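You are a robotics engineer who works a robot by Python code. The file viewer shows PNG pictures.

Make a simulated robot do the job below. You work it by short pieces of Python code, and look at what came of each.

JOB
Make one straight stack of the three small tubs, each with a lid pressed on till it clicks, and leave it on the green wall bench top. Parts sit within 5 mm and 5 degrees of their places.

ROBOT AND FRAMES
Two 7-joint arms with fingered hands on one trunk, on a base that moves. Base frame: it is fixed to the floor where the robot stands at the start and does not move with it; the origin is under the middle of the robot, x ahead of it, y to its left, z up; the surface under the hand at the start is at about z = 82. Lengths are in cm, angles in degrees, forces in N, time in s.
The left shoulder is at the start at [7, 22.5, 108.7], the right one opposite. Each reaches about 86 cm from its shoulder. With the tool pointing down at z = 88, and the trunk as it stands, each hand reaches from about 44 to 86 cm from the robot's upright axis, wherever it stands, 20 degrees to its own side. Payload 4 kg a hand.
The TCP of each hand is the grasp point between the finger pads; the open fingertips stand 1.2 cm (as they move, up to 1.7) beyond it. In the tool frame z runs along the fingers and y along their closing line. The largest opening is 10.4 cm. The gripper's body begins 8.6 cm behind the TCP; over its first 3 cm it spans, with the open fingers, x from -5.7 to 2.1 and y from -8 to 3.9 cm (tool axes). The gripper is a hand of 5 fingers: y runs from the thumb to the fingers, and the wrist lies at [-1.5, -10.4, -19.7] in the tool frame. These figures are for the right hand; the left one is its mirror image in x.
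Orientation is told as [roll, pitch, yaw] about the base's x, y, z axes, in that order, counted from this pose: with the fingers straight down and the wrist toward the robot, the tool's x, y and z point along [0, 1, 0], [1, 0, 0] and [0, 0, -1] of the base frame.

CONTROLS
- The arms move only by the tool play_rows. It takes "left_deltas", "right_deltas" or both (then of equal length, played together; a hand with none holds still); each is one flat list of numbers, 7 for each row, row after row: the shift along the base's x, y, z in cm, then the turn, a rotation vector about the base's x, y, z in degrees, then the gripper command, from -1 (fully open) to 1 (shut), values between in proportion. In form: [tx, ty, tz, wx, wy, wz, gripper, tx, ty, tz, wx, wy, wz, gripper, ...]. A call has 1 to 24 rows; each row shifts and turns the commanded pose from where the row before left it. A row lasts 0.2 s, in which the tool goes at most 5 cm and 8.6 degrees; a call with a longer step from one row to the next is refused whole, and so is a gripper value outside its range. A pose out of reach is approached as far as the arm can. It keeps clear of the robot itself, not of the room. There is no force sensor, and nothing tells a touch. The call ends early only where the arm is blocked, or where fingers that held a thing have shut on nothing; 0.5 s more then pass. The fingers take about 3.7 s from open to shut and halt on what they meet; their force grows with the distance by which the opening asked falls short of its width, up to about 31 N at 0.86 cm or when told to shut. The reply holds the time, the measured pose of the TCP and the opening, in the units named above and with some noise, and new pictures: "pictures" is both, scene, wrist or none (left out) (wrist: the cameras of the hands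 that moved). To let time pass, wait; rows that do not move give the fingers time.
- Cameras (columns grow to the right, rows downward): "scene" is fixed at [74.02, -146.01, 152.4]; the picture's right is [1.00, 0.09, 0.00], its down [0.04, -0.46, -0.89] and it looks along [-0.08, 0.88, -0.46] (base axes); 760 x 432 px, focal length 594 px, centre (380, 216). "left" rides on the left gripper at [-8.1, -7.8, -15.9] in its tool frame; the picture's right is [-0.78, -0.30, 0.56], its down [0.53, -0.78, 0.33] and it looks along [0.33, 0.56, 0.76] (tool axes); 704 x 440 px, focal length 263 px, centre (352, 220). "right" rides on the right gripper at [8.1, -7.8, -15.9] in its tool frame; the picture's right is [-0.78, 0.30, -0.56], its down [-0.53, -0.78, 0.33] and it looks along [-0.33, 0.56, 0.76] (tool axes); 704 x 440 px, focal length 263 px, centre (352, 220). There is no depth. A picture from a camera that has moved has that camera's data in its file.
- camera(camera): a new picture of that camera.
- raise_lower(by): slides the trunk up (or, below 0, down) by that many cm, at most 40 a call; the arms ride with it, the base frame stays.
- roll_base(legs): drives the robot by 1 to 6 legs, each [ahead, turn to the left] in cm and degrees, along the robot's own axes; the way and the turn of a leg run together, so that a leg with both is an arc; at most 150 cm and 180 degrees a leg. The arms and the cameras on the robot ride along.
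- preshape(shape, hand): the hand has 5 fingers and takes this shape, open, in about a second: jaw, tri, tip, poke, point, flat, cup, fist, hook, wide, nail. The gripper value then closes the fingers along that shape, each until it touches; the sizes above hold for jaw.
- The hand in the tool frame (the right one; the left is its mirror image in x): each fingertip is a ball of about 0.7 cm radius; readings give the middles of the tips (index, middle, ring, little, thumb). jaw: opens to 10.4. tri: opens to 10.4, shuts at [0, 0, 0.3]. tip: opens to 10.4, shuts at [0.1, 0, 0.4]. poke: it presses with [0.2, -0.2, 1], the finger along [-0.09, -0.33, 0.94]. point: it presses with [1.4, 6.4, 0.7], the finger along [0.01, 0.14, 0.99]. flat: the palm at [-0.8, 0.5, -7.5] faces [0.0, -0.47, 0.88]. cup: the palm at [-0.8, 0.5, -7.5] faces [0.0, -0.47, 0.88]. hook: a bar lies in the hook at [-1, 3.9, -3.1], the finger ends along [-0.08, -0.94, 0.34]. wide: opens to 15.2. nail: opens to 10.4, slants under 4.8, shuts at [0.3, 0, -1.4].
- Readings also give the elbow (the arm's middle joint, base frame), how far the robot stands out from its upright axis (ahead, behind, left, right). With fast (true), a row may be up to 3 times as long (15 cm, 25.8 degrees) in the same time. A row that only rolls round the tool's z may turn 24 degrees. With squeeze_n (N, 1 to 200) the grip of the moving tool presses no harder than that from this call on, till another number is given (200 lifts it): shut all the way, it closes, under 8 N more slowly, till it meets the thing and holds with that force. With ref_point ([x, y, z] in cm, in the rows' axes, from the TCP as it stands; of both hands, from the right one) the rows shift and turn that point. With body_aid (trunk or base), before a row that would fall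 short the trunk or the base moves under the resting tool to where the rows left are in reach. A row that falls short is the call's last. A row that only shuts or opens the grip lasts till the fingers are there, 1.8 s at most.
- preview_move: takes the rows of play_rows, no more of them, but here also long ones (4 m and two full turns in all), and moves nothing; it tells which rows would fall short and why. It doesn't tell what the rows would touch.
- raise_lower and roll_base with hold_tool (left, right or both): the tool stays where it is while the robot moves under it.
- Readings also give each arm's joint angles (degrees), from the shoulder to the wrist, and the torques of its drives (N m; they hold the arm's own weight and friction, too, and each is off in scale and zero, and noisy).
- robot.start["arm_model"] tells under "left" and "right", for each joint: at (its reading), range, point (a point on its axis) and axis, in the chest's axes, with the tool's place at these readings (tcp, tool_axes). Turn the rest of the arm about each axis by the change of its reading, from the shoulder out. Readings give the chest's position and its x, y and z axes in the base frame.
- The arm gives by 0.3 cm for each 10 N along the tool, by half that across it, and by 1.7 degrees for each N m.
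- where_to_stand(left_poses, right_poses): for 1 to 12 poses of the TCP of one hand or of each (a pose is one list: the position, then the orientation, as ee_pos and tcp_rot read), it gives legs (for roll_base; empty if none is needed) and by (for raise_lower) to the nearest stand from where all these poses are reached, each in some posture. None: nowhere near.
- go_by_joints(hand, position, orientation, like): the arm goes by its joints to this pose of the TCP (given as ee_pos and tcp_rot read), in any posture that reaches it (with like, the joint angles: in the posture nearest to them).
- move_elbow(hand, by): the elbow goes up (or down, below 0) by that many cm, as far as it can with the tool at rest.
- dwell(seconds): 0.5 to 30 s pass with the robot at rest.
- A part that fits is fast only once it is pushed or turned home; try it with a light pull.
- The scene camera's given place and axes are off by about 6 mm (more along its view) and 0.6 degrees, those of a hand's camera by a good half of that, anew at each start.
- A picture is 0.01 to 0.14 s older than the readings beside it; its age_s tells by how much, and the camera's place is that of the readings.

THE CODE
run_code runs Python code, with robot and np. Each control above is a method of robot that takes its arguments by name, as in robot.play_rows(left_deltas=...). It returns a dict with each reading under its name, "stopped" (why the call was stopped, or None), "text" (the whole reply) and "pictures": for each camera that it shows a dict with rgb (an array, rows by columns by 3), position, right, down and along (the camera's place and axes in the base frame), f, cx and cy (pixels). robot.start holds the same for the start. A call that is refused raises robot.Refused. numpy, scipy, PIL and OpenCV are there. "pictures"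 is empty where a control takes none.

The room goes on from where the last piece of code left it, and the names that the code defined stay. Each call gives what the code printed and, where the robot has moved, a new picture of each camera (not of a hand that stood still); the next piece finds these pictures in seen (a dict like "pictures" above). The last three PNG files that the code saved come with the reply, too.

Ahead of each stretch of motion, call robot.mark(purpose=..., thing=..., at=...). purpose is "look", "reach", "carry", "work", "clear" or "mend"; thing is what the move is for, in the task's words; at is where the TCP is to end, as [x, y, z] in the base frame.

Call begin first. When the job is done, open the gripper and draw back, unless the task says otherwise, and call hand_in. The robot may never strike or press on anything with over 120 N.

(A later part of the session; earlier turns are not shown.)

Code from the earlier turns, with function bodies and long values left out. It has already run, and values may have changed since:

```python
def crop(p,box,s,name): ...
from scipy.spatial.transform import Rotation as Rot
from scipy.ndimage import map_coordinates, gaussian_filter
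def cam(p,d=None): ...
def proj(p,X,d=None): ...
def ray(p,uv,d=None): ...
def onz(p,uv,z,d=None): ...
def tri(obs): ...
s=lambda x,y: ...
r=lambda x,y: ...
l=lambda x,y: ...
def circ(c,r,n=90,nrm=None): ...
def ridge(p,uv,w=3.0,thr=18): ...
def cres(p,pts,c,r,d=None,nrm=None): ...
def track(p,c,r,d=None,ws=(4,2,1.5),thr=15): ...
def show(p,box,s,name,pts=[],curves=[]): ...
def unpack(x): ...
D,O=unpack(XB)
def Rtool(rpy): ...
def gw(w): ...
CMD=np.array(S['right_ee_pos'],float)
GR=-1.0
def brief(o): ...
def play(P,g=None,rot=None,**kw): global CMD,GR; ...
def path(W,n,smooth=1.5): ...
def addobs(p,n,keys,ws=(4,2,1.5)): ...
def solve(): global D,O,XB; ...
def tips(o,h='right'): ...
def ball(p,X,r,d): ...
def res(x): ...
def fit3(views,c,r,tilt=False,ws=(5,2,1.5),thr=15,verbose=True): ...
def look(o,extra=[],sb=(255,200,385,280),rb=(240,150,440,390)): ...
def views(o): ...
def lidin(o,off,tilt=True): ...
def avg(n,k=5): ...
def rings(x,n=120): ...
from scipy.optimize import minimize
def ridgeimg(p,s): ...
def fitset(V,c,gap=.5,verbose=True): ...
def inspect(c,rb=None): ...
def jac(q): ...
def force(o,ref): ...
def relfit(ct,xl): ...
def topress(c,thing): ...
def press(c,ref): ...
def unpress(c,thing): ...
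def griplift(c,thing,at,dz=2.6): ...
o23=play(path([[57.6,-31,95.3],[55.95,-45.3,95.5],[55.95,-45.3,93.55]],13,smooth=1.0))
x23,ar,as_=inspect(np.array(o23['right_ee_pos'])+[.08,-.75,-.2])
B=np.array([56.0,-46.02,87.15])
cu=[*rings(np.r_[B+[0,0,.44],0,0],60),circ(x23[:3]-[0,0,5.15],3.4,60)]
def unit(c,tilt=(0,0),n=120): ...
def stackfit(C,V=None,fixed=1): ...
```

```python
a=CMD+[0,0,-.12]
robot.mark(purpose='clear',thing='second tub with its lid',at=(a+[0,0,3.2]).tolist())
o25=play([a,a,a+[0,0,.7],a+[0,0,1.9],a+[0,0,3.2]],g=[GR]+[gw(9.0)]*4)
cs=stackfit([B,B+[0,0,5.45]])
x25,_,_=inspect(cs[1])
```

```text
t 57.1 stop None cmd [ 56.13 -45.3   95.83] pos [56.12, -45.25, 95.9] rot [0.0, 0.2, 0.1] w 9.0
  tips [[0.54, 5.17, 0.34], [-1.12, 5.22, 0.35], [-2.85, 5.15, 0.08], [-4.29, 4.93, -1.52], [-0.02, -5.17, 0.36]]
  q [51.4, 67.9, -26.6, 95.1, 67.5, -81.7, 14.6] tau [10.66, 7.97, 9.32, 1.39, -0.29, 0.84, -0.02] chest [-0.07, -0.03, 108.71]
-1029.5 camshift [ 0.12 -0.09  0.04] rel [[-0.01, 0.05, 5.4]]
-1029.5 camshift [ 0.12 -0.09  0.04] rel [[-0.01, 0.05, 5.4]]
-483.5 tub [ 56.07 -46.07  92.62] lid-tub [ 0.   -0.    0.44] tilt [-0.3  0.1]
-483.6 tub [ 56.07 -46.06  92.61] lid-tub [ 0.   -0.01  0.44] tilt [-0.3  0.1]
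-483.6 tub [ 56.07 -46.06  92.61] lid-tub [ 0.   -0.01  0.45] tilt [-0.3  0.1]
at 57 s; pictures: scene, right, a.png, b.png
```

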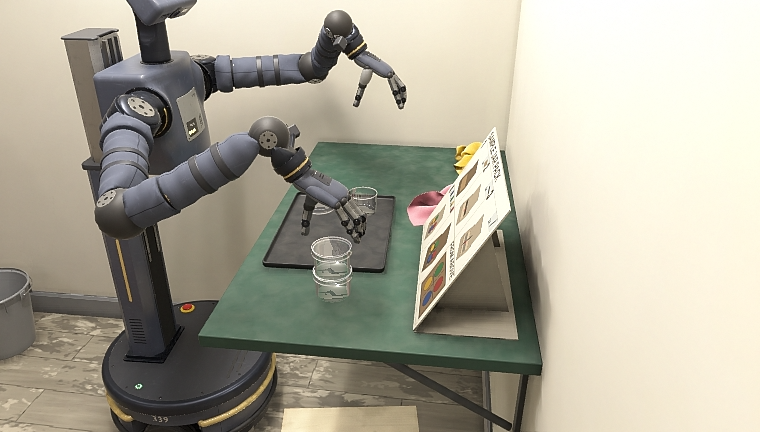

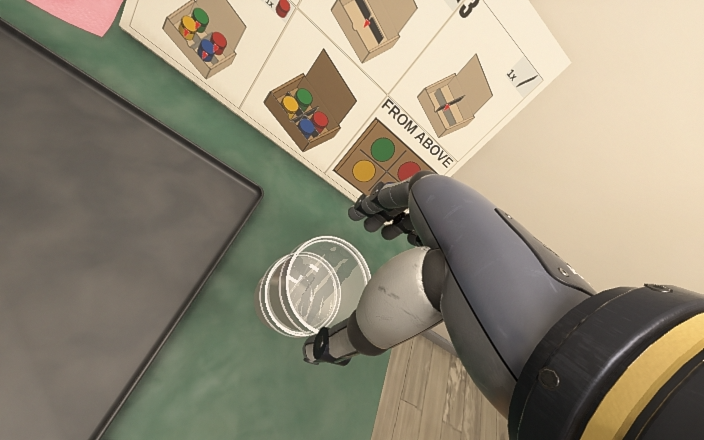

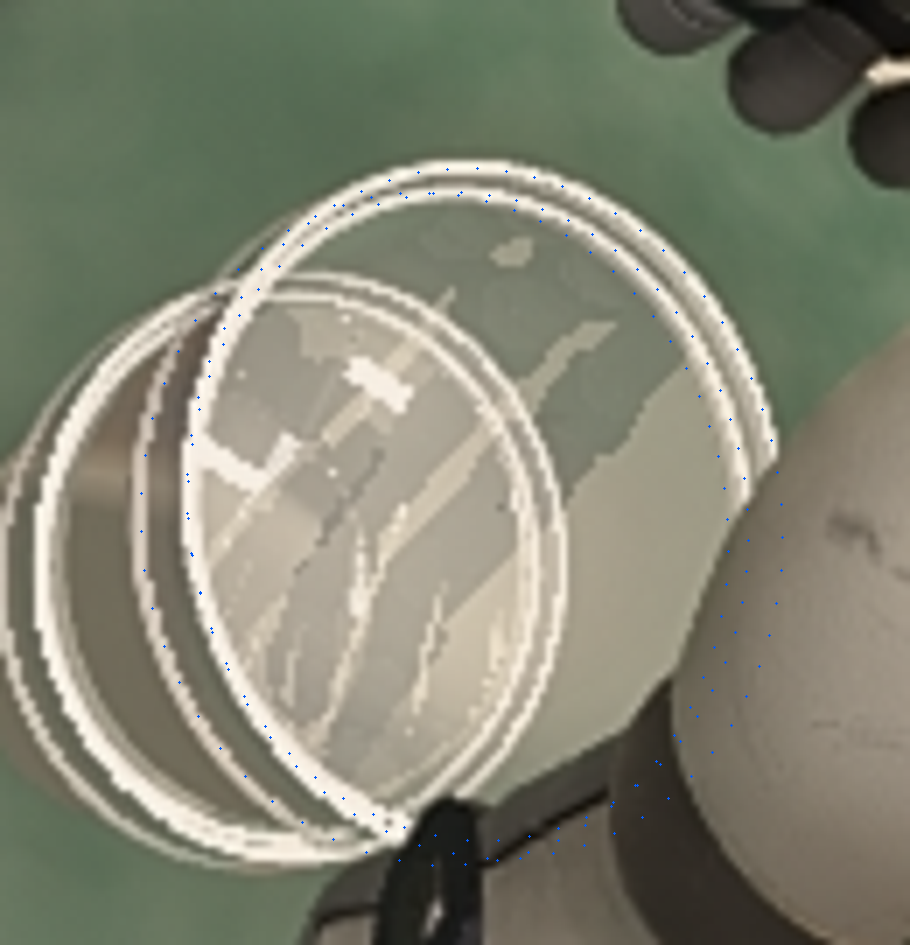

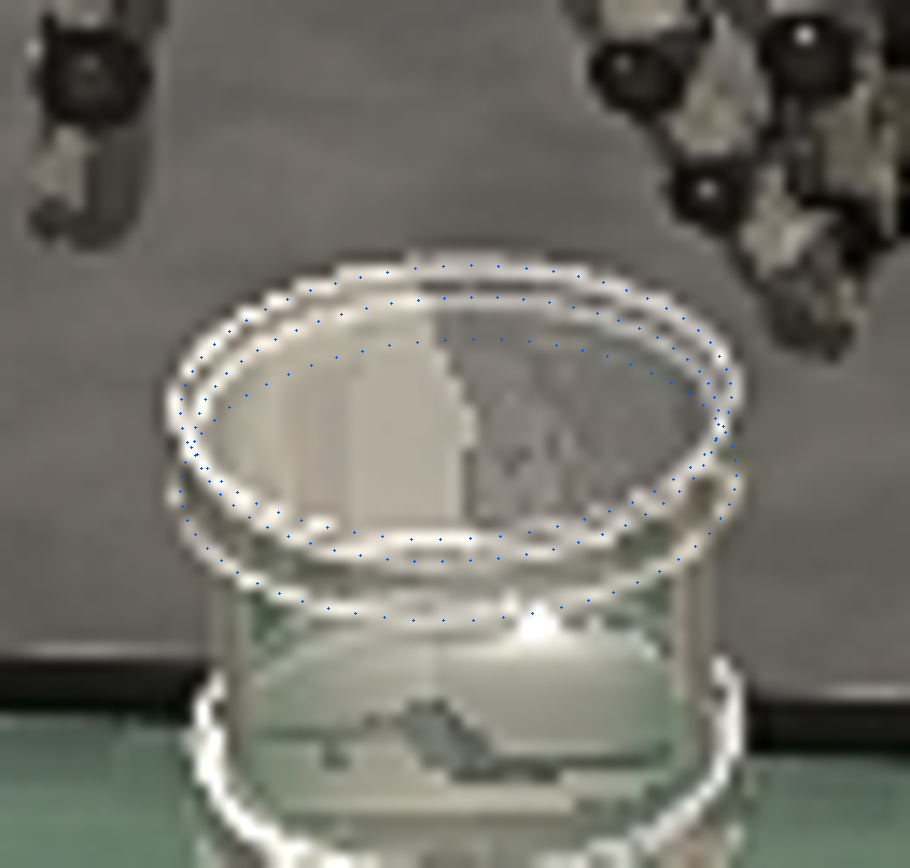

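```python
g=np.array([46.52,-7.68,83.47])
robot.mark(purpose='reach',thing='third lid',at=g.tolist())
o26=play(path([[53.5,-35,96],[g[0],g[1],91],g],15,smooth=1.5))
print(o26['right_elbow'])
x,_=fit3(views(o26),O['L0'][0],3.84,True)
T=tips(o26);print(np.round(T,2),np.linalg.norm((T-x[:3])[:,:2],axis=1),np.round(x[:3]-o26['right_ee_pos'],2))
fit3(views(o26),*O['T0']);
```

```text
t 60.6 stop None cmd [46.52 -7.68 83.47] pos [46.56, -7.71, 83.68] rot [0.0, 0.1, 0.1] w 9.0
  tips [[0.54, 5.17, 0.34], [-1.12, 5.22, 0.35], [-2.85, 5.15, 0.08], [-4.29, 4.93, -1.52], [-0.02, -5.17, 0.36]]
  q [66.2, 34.6, -75.8, 126.7, 36.8, -98.0, 81.4] tau [11.55, 1.46, 8.05, 1.92, -0.94, 0.16, 0.0] chest [-0.08, -0.02, 108.7]
[32.98, -39.64, 97.58]
[46.55 -8.14 83.62 -0.36  0.72] [75, 68] med 0.11
[[ 51.73  -7.16  83.33]
 [ 51.78  -8.82  83.32]
 [ 51.71 -10.55  83.59]
 [ 51.5  -11.99  85.19]
 [ 41.39  -7.74  83.33]] [5.274404   5.27868142 5.70180651 6.27281452 5.17271774] [-0.01 -0.43 -0.06]
[57.93 -9.11 87.46] [71, 120] med 0.11
at 61 s; pictures: scene, right
```

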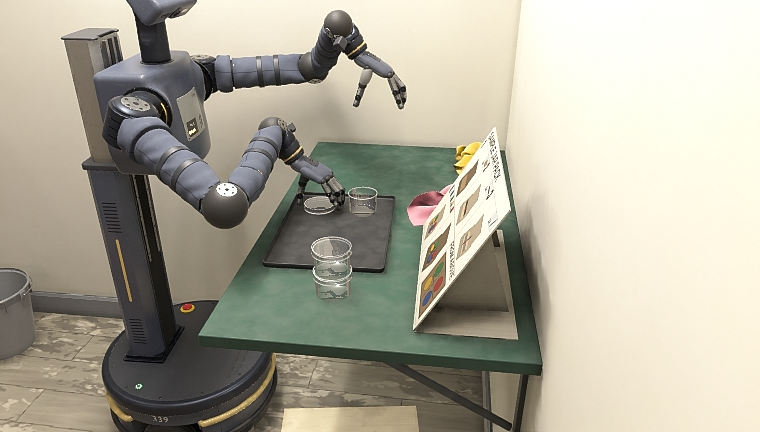

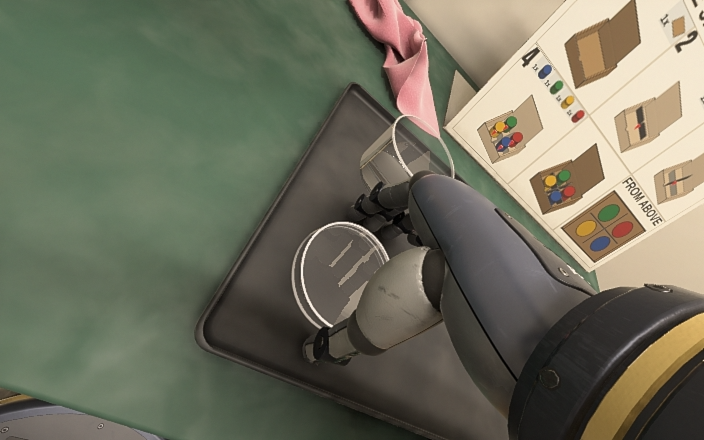

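```python
q=CMD+[0,.25,-.1]
o27=play([q,q],g=[gw(8.2),gw(6.5)],squeeze_n=5)
x=lidin(o27,[0,-.7,.1]);off=x[:3]-o27['right_ee_pos']
if abs(off[1]+.7)<.4 and o27['right_width']>7.2:
    t=np.array([57.96-off[0],-9.2-off[1]-.05,89.15])
    robot.mark(purpose='carry',thing='third lid',at=[t[0],t[1],87.9])
    o28=play(path([[CMD[0],CMD[1],91.0],[t[0],t[1],91.0],t],12,smooth=1.1))
    x=lidin(o28,off)
    xr=relfit(O['T0'][0],x)
```

```text
t 61.6 stop None cmd [46.52 -7.43 83.37] pos [46.55, -7.47, 83.61] rot [0.0, 0.1, 0.1] w 8.43
  tips [[0.56, 4.63, 0.56], [-1.15, 5.02, 0.44], [-2.71, 4.48, 0.05], [-4.26, 4.68, -1.33], [-0.02, -4.41, 0.4]]
  q [66.1, 34.0, -76.0, 126.4, 36.7, -98.3, 81.6] tau [11.47, 0.85, 7.7, 1.41, -0.57, 0.2, -0.03] chest [-0.08, -0.02, 108.7]
[46.66 -8.28 83.69 -0.12  0.96] [70, 74] med 0.11
 lid-TCP [ 0.11 -0.81  0.08]
t 64.6 stop None cmd [57.85 -8.44 89.15] pos [57.71, -8.52, 89.15] rot [0.0, 0.1, 0.0] w 7.51
  tips [[0.55, 4.52, 0.43], [-1.04, 4.79, 0.33], [-2.89, 4.35, 0.03], [-4.19, 4.08, -1.24], [-0.05, -4.38, 0.28]]
  q [74.3, 30.6, -69.9, 104.8, 45.1, -90.5, 65.7] tau [14.47, 0.12, 9.58, 1.62, -0.98, 0.34, 0.05] chest [-0.06, -0.02, 108.77]
[57.91 -9.48 89.47  2.24  1.24] [70, 92] med 0.14
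 lid-TCP [ 0.2  -0.96  0.32]
-441.8 camshift [ 0.13 -0.23 -0.14] lid-tub [-0.09 -0.07  1.86] tilt [2.8 0.3]
-441.8 camshift [ 0.13 -0.24 -0.14] lid-tub [-0.1  -0.06  1.86] tilt [2.7 0.3]
-441.8 camshift [ 0.13 -0.23 -0.13] lid-tub [-0.09 -0.06  1.86] tilt [2.8 0.3]
at 65 s; pictures: scene, right, a.png
```

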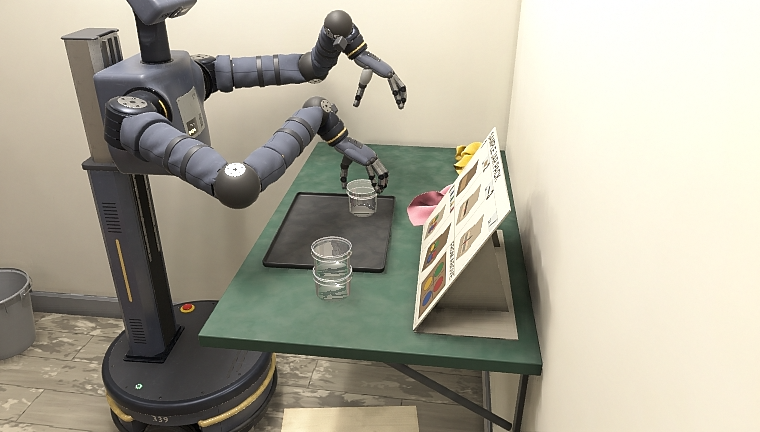

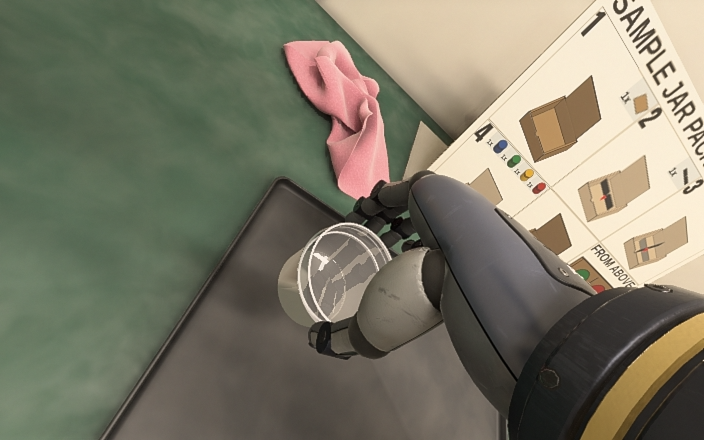

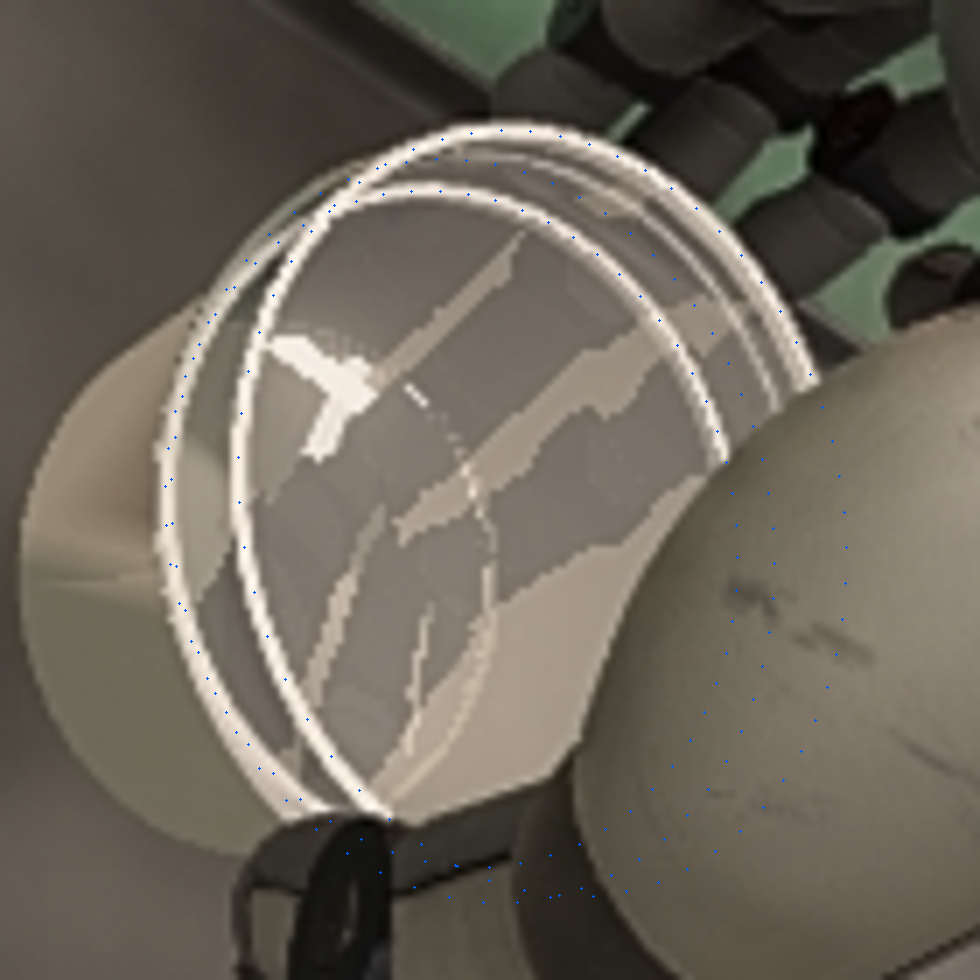

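```python
o29=play(path([CMD+[.05,0,-.3],CMD+[.05,0,-1.45]],5,smooth=.1),pictures='none')
x29,_,_=inspect(O['T0'][0])
if x29[5]<.75 and np.hypot(*x29[3:5])<.15:
    o30=topress(x29[:3],'third lid')
    x30,_,_=inspect(x29[:3])
```

```text
t 66.1 stop None cmd [57.9  -8.44 87.7 ] pos [57.84, -8.42, 87.89] rot [0.0, -0.3, 0.1] w 7.85
  tips [[0.55, 4.52, 0.43], [-1.15, 4.84, 0.37], [-2.89, 4.35, 0.03], [-4.19, 4.08, -1.24], [-0.08, -4.36, 0.35]]
  q [72.9, 30.6, -70.5, 104.6, 43.6, -89.3, 66.0] tau [13.59, 0.57, 8.29, 1.39, -0.45, 0.18, 0.01] chest [-0.1, -0.02, 108.77]
-392.4 tub [58.21 -9.28 87.63] lid-tub [ 0.14 -0.08  0.21] tilt [ 3.5 -8.9]
-382.2 tub [58.25 -9.29 87.59] lid-tub [ 0.02 -0.15  0.04] tilt [-0.1  5.3]
-425.2 tub [58.18 -9.28 87.65] lid-tub [-0.2   0.09  0.99] tilt [-2.1 -3.5]
at 66 s; pictures: scene, right, a.png, b.png
```

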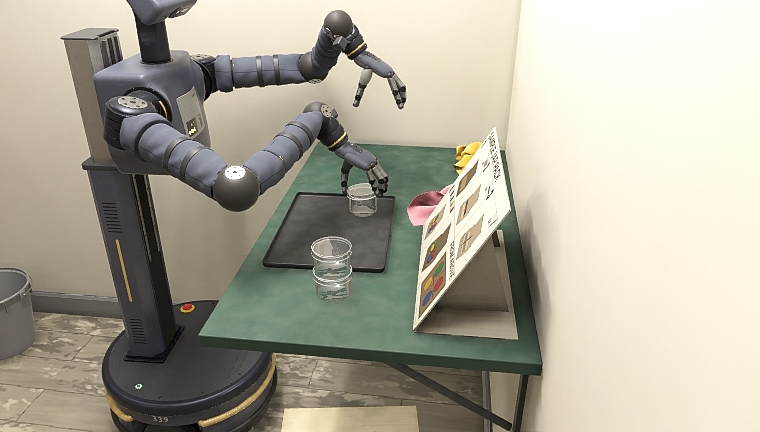

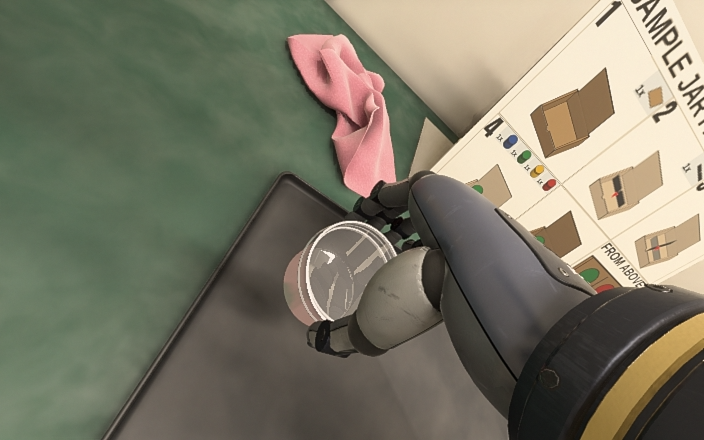

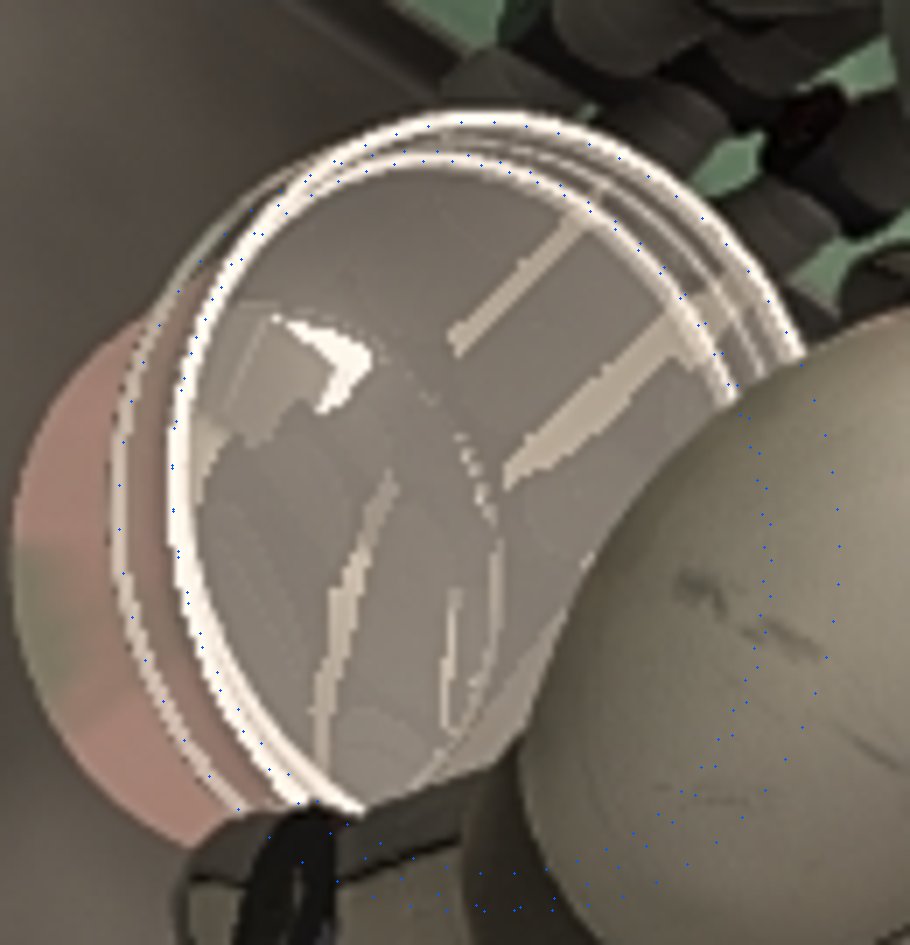

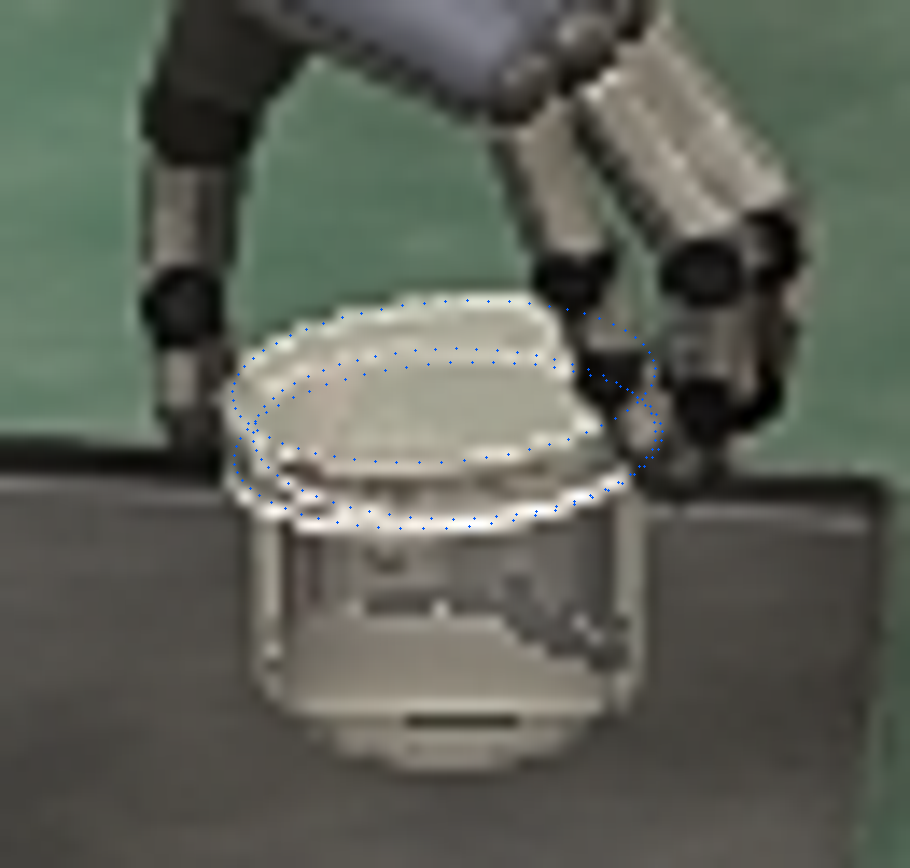

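```python
xr=relfit(O['T0'][0],np.r_[O['T0'][0]+x29[3:6],x29[6:]*10])
al=avg('left',3);print(track(al,O['T0'][0],3.65,D['left'])[0])
lx=np.r_[xr[3:6],xr[6:]*10]
show(al,(500,170,690,340),6,'b.png',[],[proj(al,c[::2],D['left']) for c in [circ(*O['T0']),*rings(lx)]])
as_=avg('scene',4)
show(as_,(335,165,395,222),16,'c.png',[],[proj(as_,c[::2],D['scene']) for c in [circ(*O['T0']),*rings(lx)]])
```

```text
-424.6 camshift [ 0.2  -0.04  0.12] lid-tub [-0.18  0.09  1.01] tilt [-2.9 -2.8]
-424.6 camshift [ 0.2  -0.05  0.12] lid-tub [-0.18  0.09  1.  ] tilt [-3.2 -2.9]
-424.6 camshift [ 0.2  -0.04  0.12] lid-tub [-0.18  0.09  1.01] tilt [-2.9 -2.8]
[58.19676547 -9.25960338  3.79709735]
at 66 s; pictures: a.png, b.png, c.png
```

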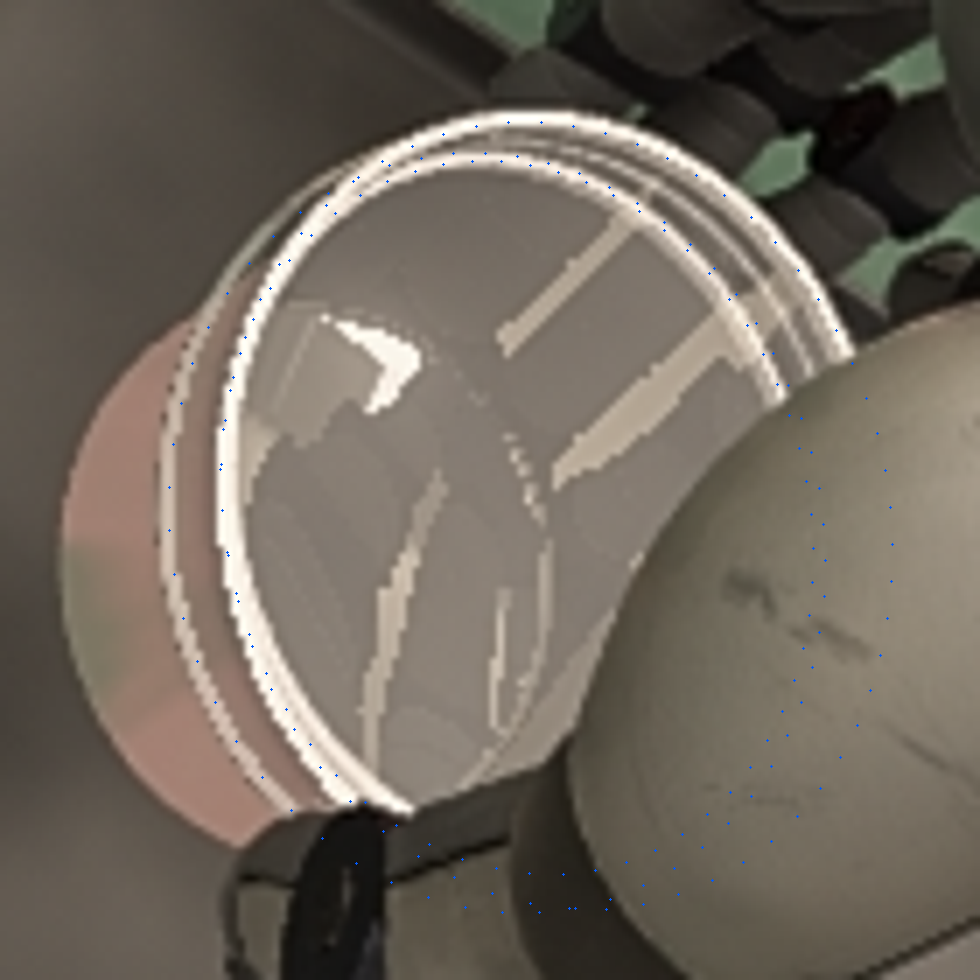

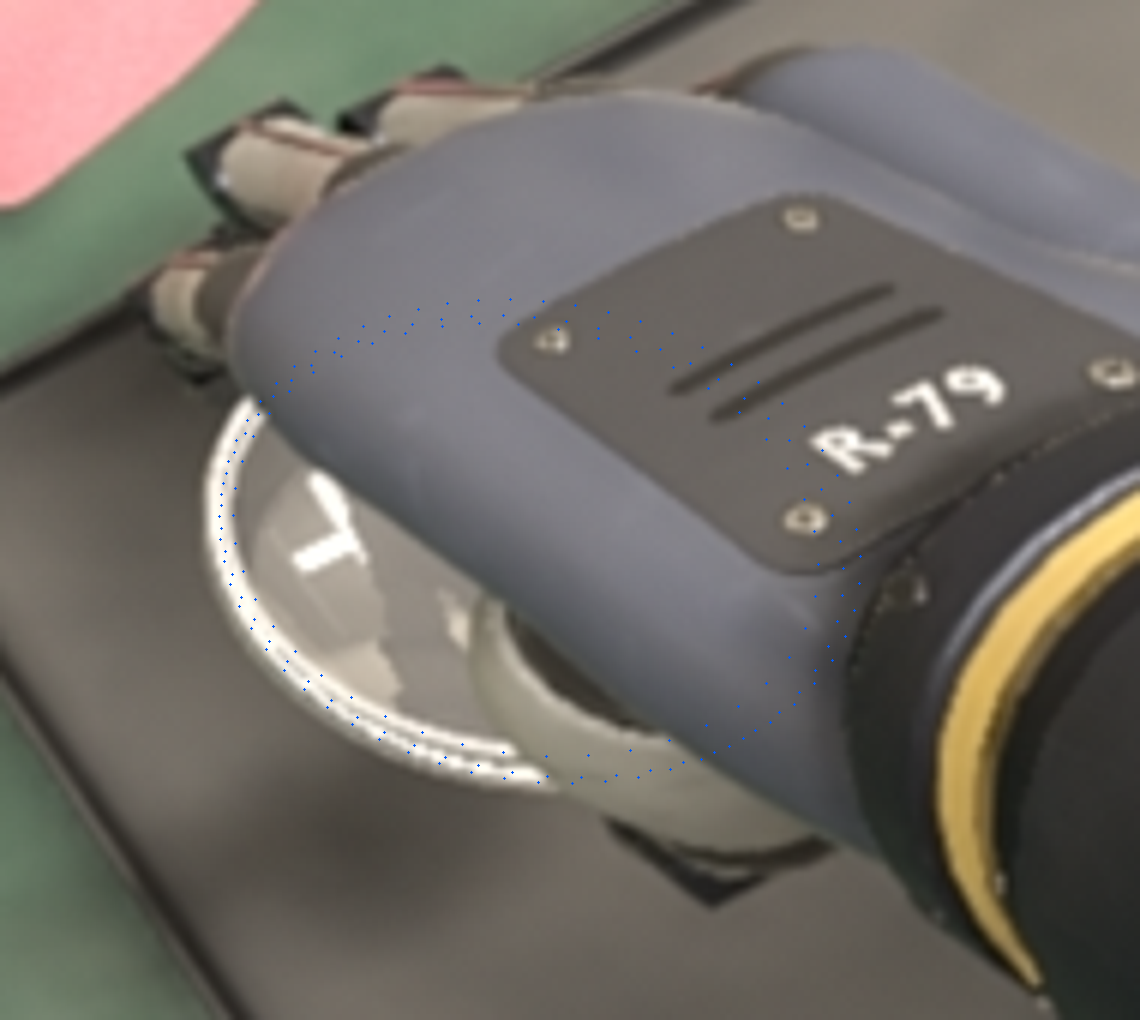

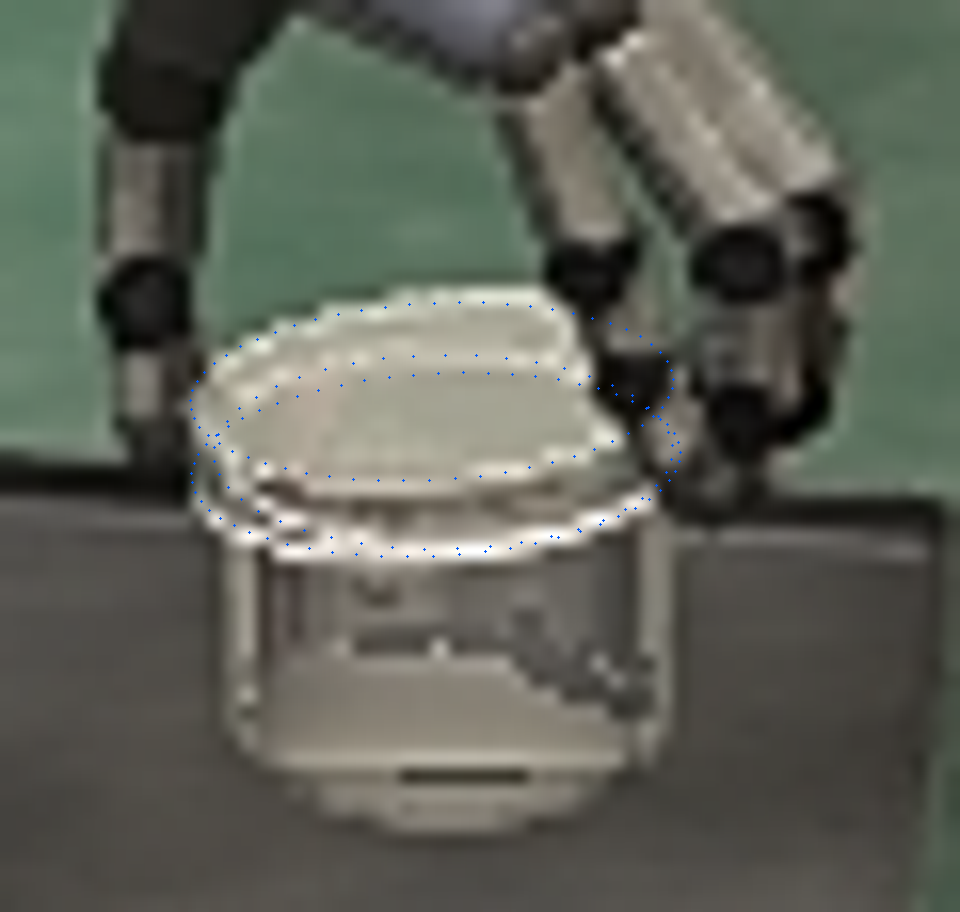

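```python
a=CMD.copy()
robot.mark(purpose='mend',thing='third lid',at=(a+[.26,-.15,-.4]).tolist())
o30=play([a+[.05,-.03,.33],a+[.26,-.15,.33],a+[.28,-.16,.1],a+[.27,-.15,-.15],a+[.26,-.15,-.38]],pictures='none')
x30,_,_=inspect(O['T0'][0]+[.15,-.05,.05])
```

```text
t 67.2 stop None cmd [58.16 -8.59 87.32] pos [58.12, -8.5, 87.61] rot [0.0, 0.0, 0.0] w 7.82
  tips [[0.61, 4.37, 0.55], [-1.13, 4.71, 0.41], [-2.89, 4.35, 0.03], [-4.19, 4.08, -1.24], [0.02, -4.5, 0.29]]
  q [72.6, 30.7, -70.5, 104.0, 43.4, -88.7, 65.5] tau [13.02, 0.29, 8.42, 0.97, -0.66, 0.17, -0.01] chest [-0.06, -0.02, 108.77]
-386.0 tub [58.31 -9.52 87.61] lid-tub [ 0.16 -0.11  0.06] tilt [-0.4  1.3]
-430.9 tub [58.31 -9.52 87.62] lid-tub [-0.04  0.03  0.68] tilt [-2.  -2.9]
-430.9 tub [58.31 -9.52 87.61] lid-tub [-0.04  0.03  0.69] tilt [-2. -3.]
at 67 s; pictures: scene, right, a.png, b.png
```

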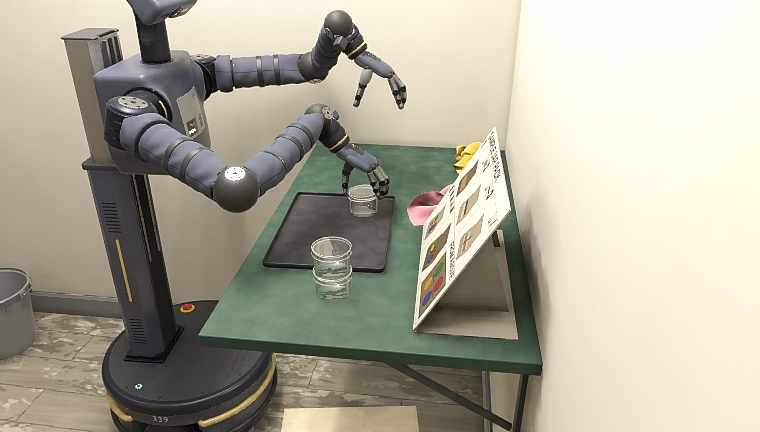

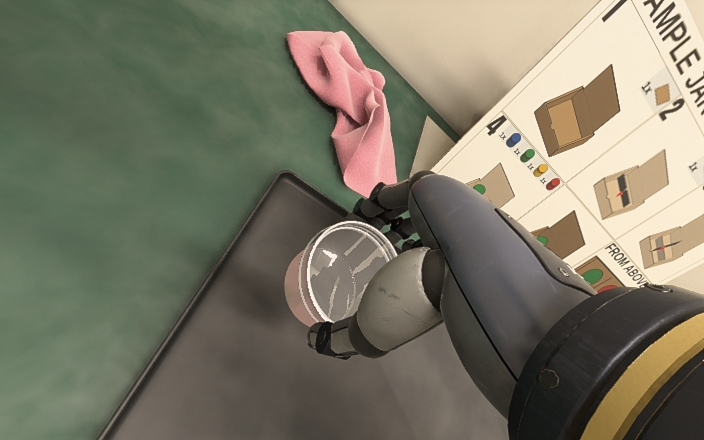

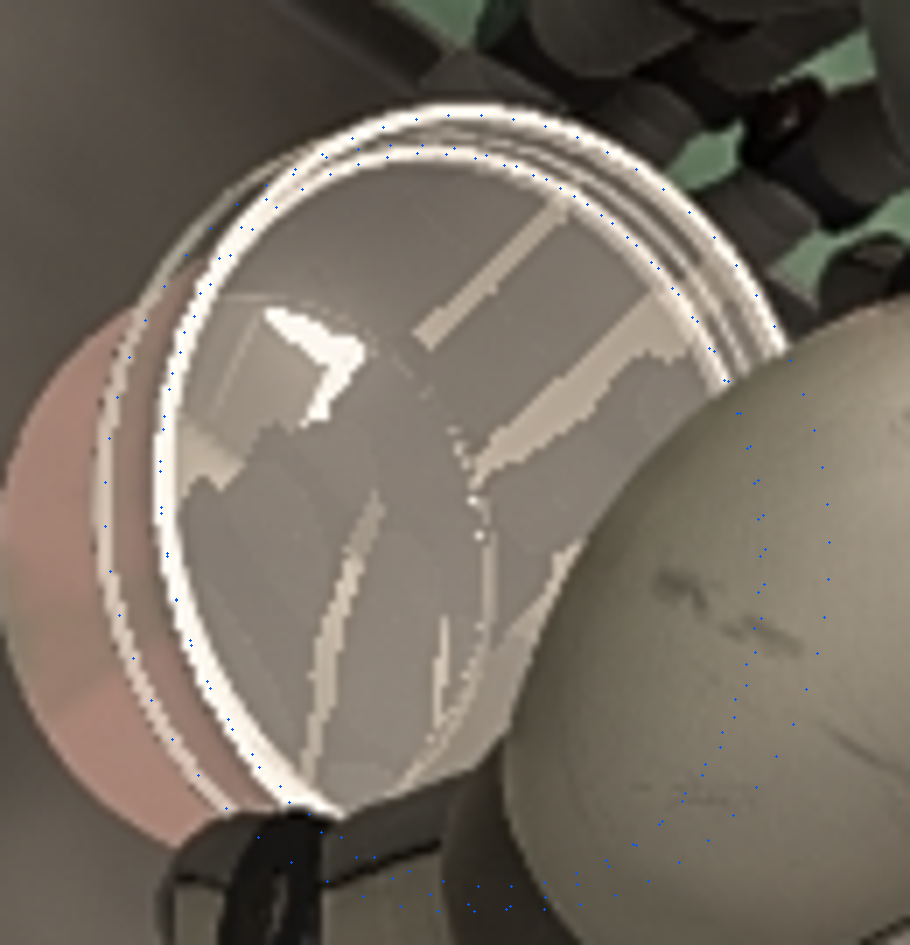

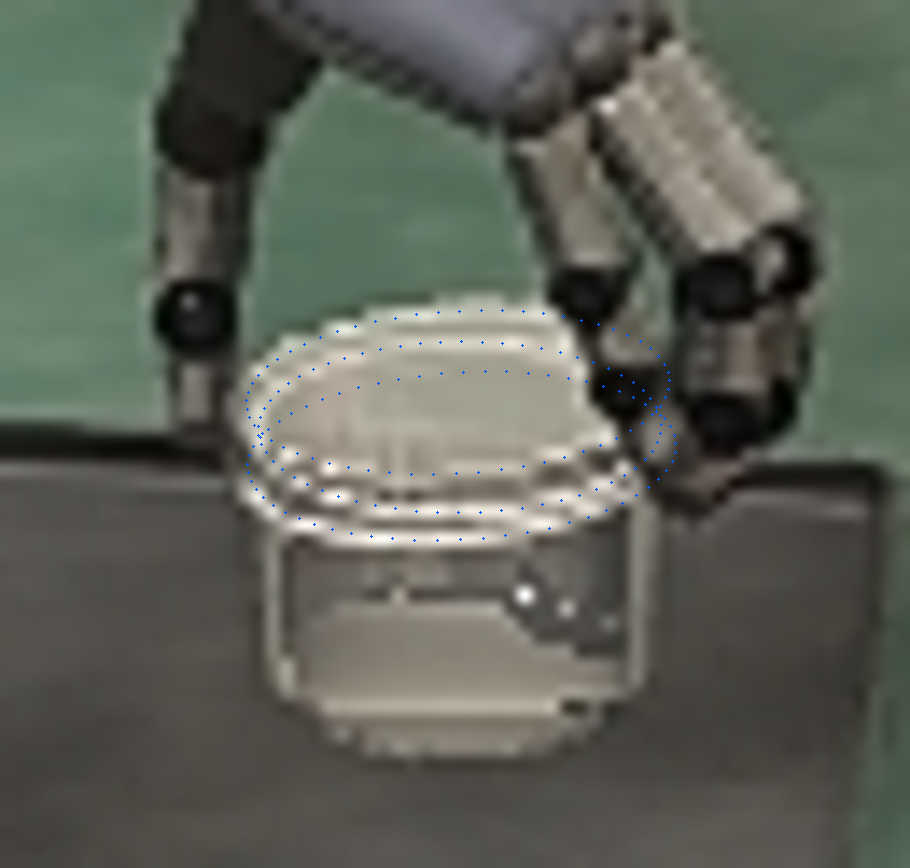

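```python
a=CMD.copy();c=np.array([58.22,-9.45]);e=np.array([c[0],c[1]+.18,89.8])
robot.mark(purpose='work',thing='third lid',at=[e[0],e[1],88.9])
o31=play([a,a+[0,0,.6],a+[0,-.05,1.7],(a+e)/2*[1,1,0]+[0,0,89.75],e,e],g=[gw(9.0),gw(9.0),gw(9.0),gw(8.8),gw(7.5),gw(4.2)],squeeze_n=200)
x31,_,_=inspect(x30[:3])
```

```text
t 70.6 stop None cmd [58.22 -9.27 89.8 ] pos [58.18, -9.32, 89.95] rot [0.0, 0.1, 0.1] w 3.95
  tips [[0.66, 2.6, 0.35], [-1.09, 2.69, 0.32], [-2.69, 2.9, 0.07], [-4.25, 3.11, -1.12], [0.01, -2.57, 0.24]]
  q [74.4, 31.3, -68.6, 104.5, 45.8, -90.6, 64.1] tau [14.68, 0.47, 9.78, 1.38, -0.84, 0.41, 0.01] chest [-0.06, -0.02, 108.77]
-418.8 tub [58.32 -9.44 87.61] lid-tub [ 0.08 -0.06  0.39] tilt [-3.4 -1.5]
-428.4 tub [58.32 -9.44 87.6 ] lid-tub [0.03 0.01 0.52] tilt [-0.5 -0.7]
-428.3 tub [58.34 -9.43 87.6 ] lid-tub [ 0.02 -0.01  0.52] tilt [-0.5 -0.7]
at 71 s; pictures: scene, right, a.png, b.png
```

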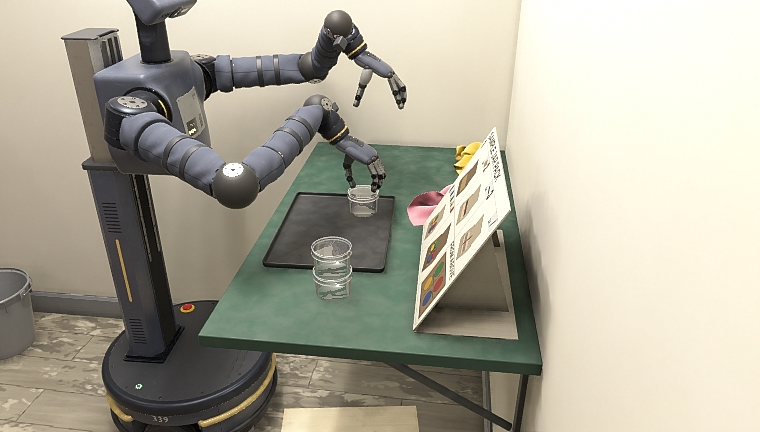

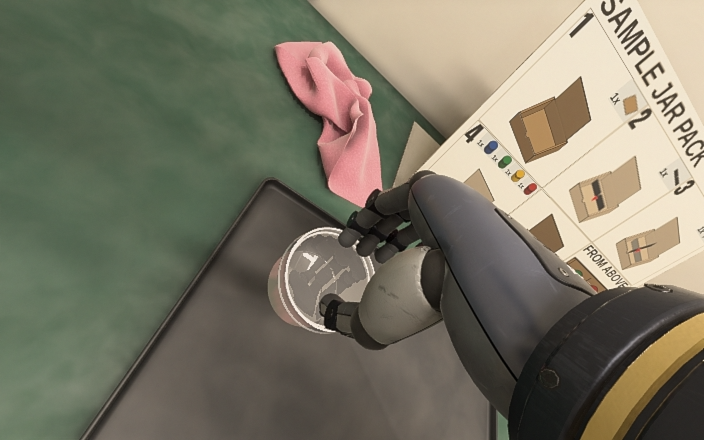

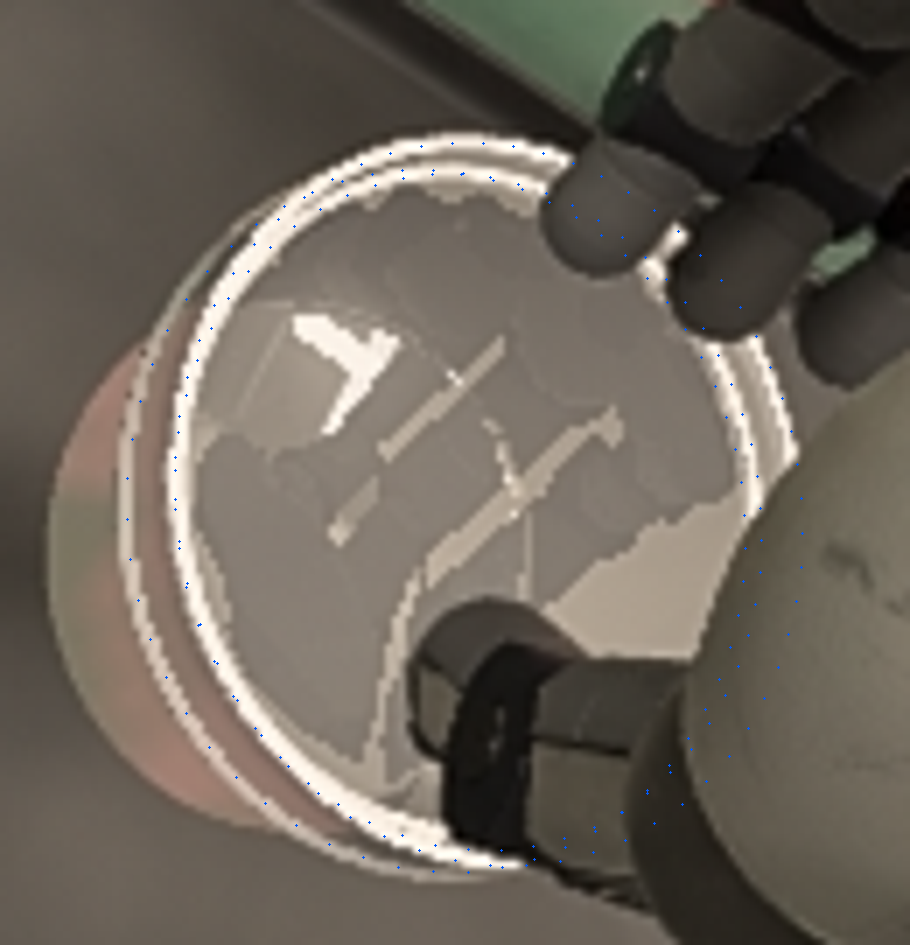

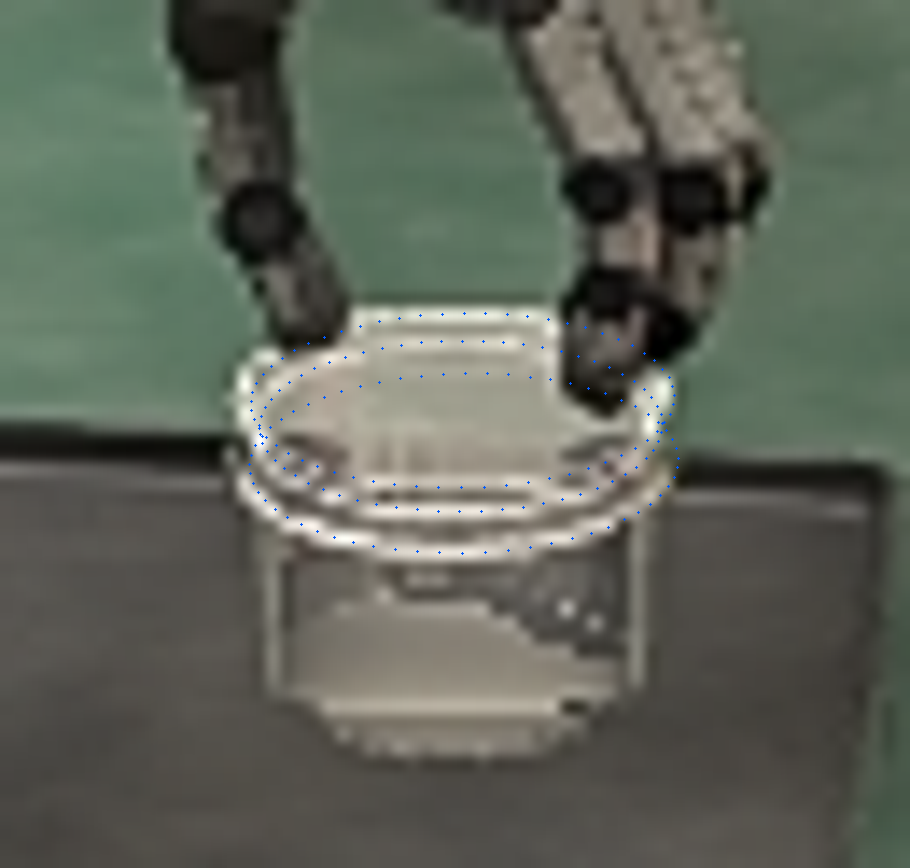

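```python
c=np.array([58.26,-9.42,87.58])
o32=press(c,o31)
x32,_,_=inspect(c)
if x32[5]<.48:
    o33=unpress(c,'third tub with its lid')
    x33,_,_=inspect(c)
```

```text
t 72.2 stop None cmd [58.31 -9.2  87.05] pos [58.26, -9.14, 88.93] rot [0.5, -0.5, -0.1] w 4.25
  tips [[0.5, 2.73, 0.4], [-0.98, 2.79, 0.44], [-2.69, 2.9, 0.07], [-4.25, 3.11, -1.12], [-0.13, -2.89, 0.36]]
  q [73.5, 31.5, -69.8, 103.8, 44.5, -88.4, 64.8] tau [1.22, 0.42, -5.26, -0.16, 2.26, -0.57, -0.16] chest [-0.28, -0.15, 108.84]
force [ -0.7   3.2 -30.2]
-404.7 tub [58.21 -9.29 87.52] lid-tub [0.02 0.01 0.45] tilt [-0.3  0. ]
-404.6 tub [58.21 -9.28 87.52] lid-tub [0.02 0.   0.44] tilt [-0.3  0.1]
-404.6 tub [58.21 -9.28 87.52] lid-tub [0.02 0.01 0.45] tilt [-0.2  0. ]
t 73.3 stop None cmd [58.31 -8.8  89.6 ] pos [58.19, -8.96, 89.69] rot [0.0, 0.0, 0.0] w 4.75
  tips [[0.6, 3.13, 0.41], [-1.07, 3.18, 0.4], [-2.75, 3.24, 0.08], [-4.37, 3.28, -1.23], [-0.01, -3.28, 0.32]]
  q [74.6, 30.7, -69.2, 103.9, 45.7, -90.4, 64.5] tau [15.05, 0.2, 9.72, 1.14, -0.83, 0.32, -0.01] chest [0.05, 0.07, 108.77]
-428.8 tub [58.25 -9.4  87.62] lid-tub [0.02 0.01 0.45] tilt [-0.2 -0.6]
-428.8 tub [58.25 -9.4  87.61] lid-tub [0.02 0.01 0.45] tilt [-0.2 -0.6]
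-428.8 tub [58.25 -9.4  87.6 ] lid-tub [0.02 0.01 0.46] tilt [-0.2 -0.5]
at 73 s; pictures: scene, right, a.png, b.png
```

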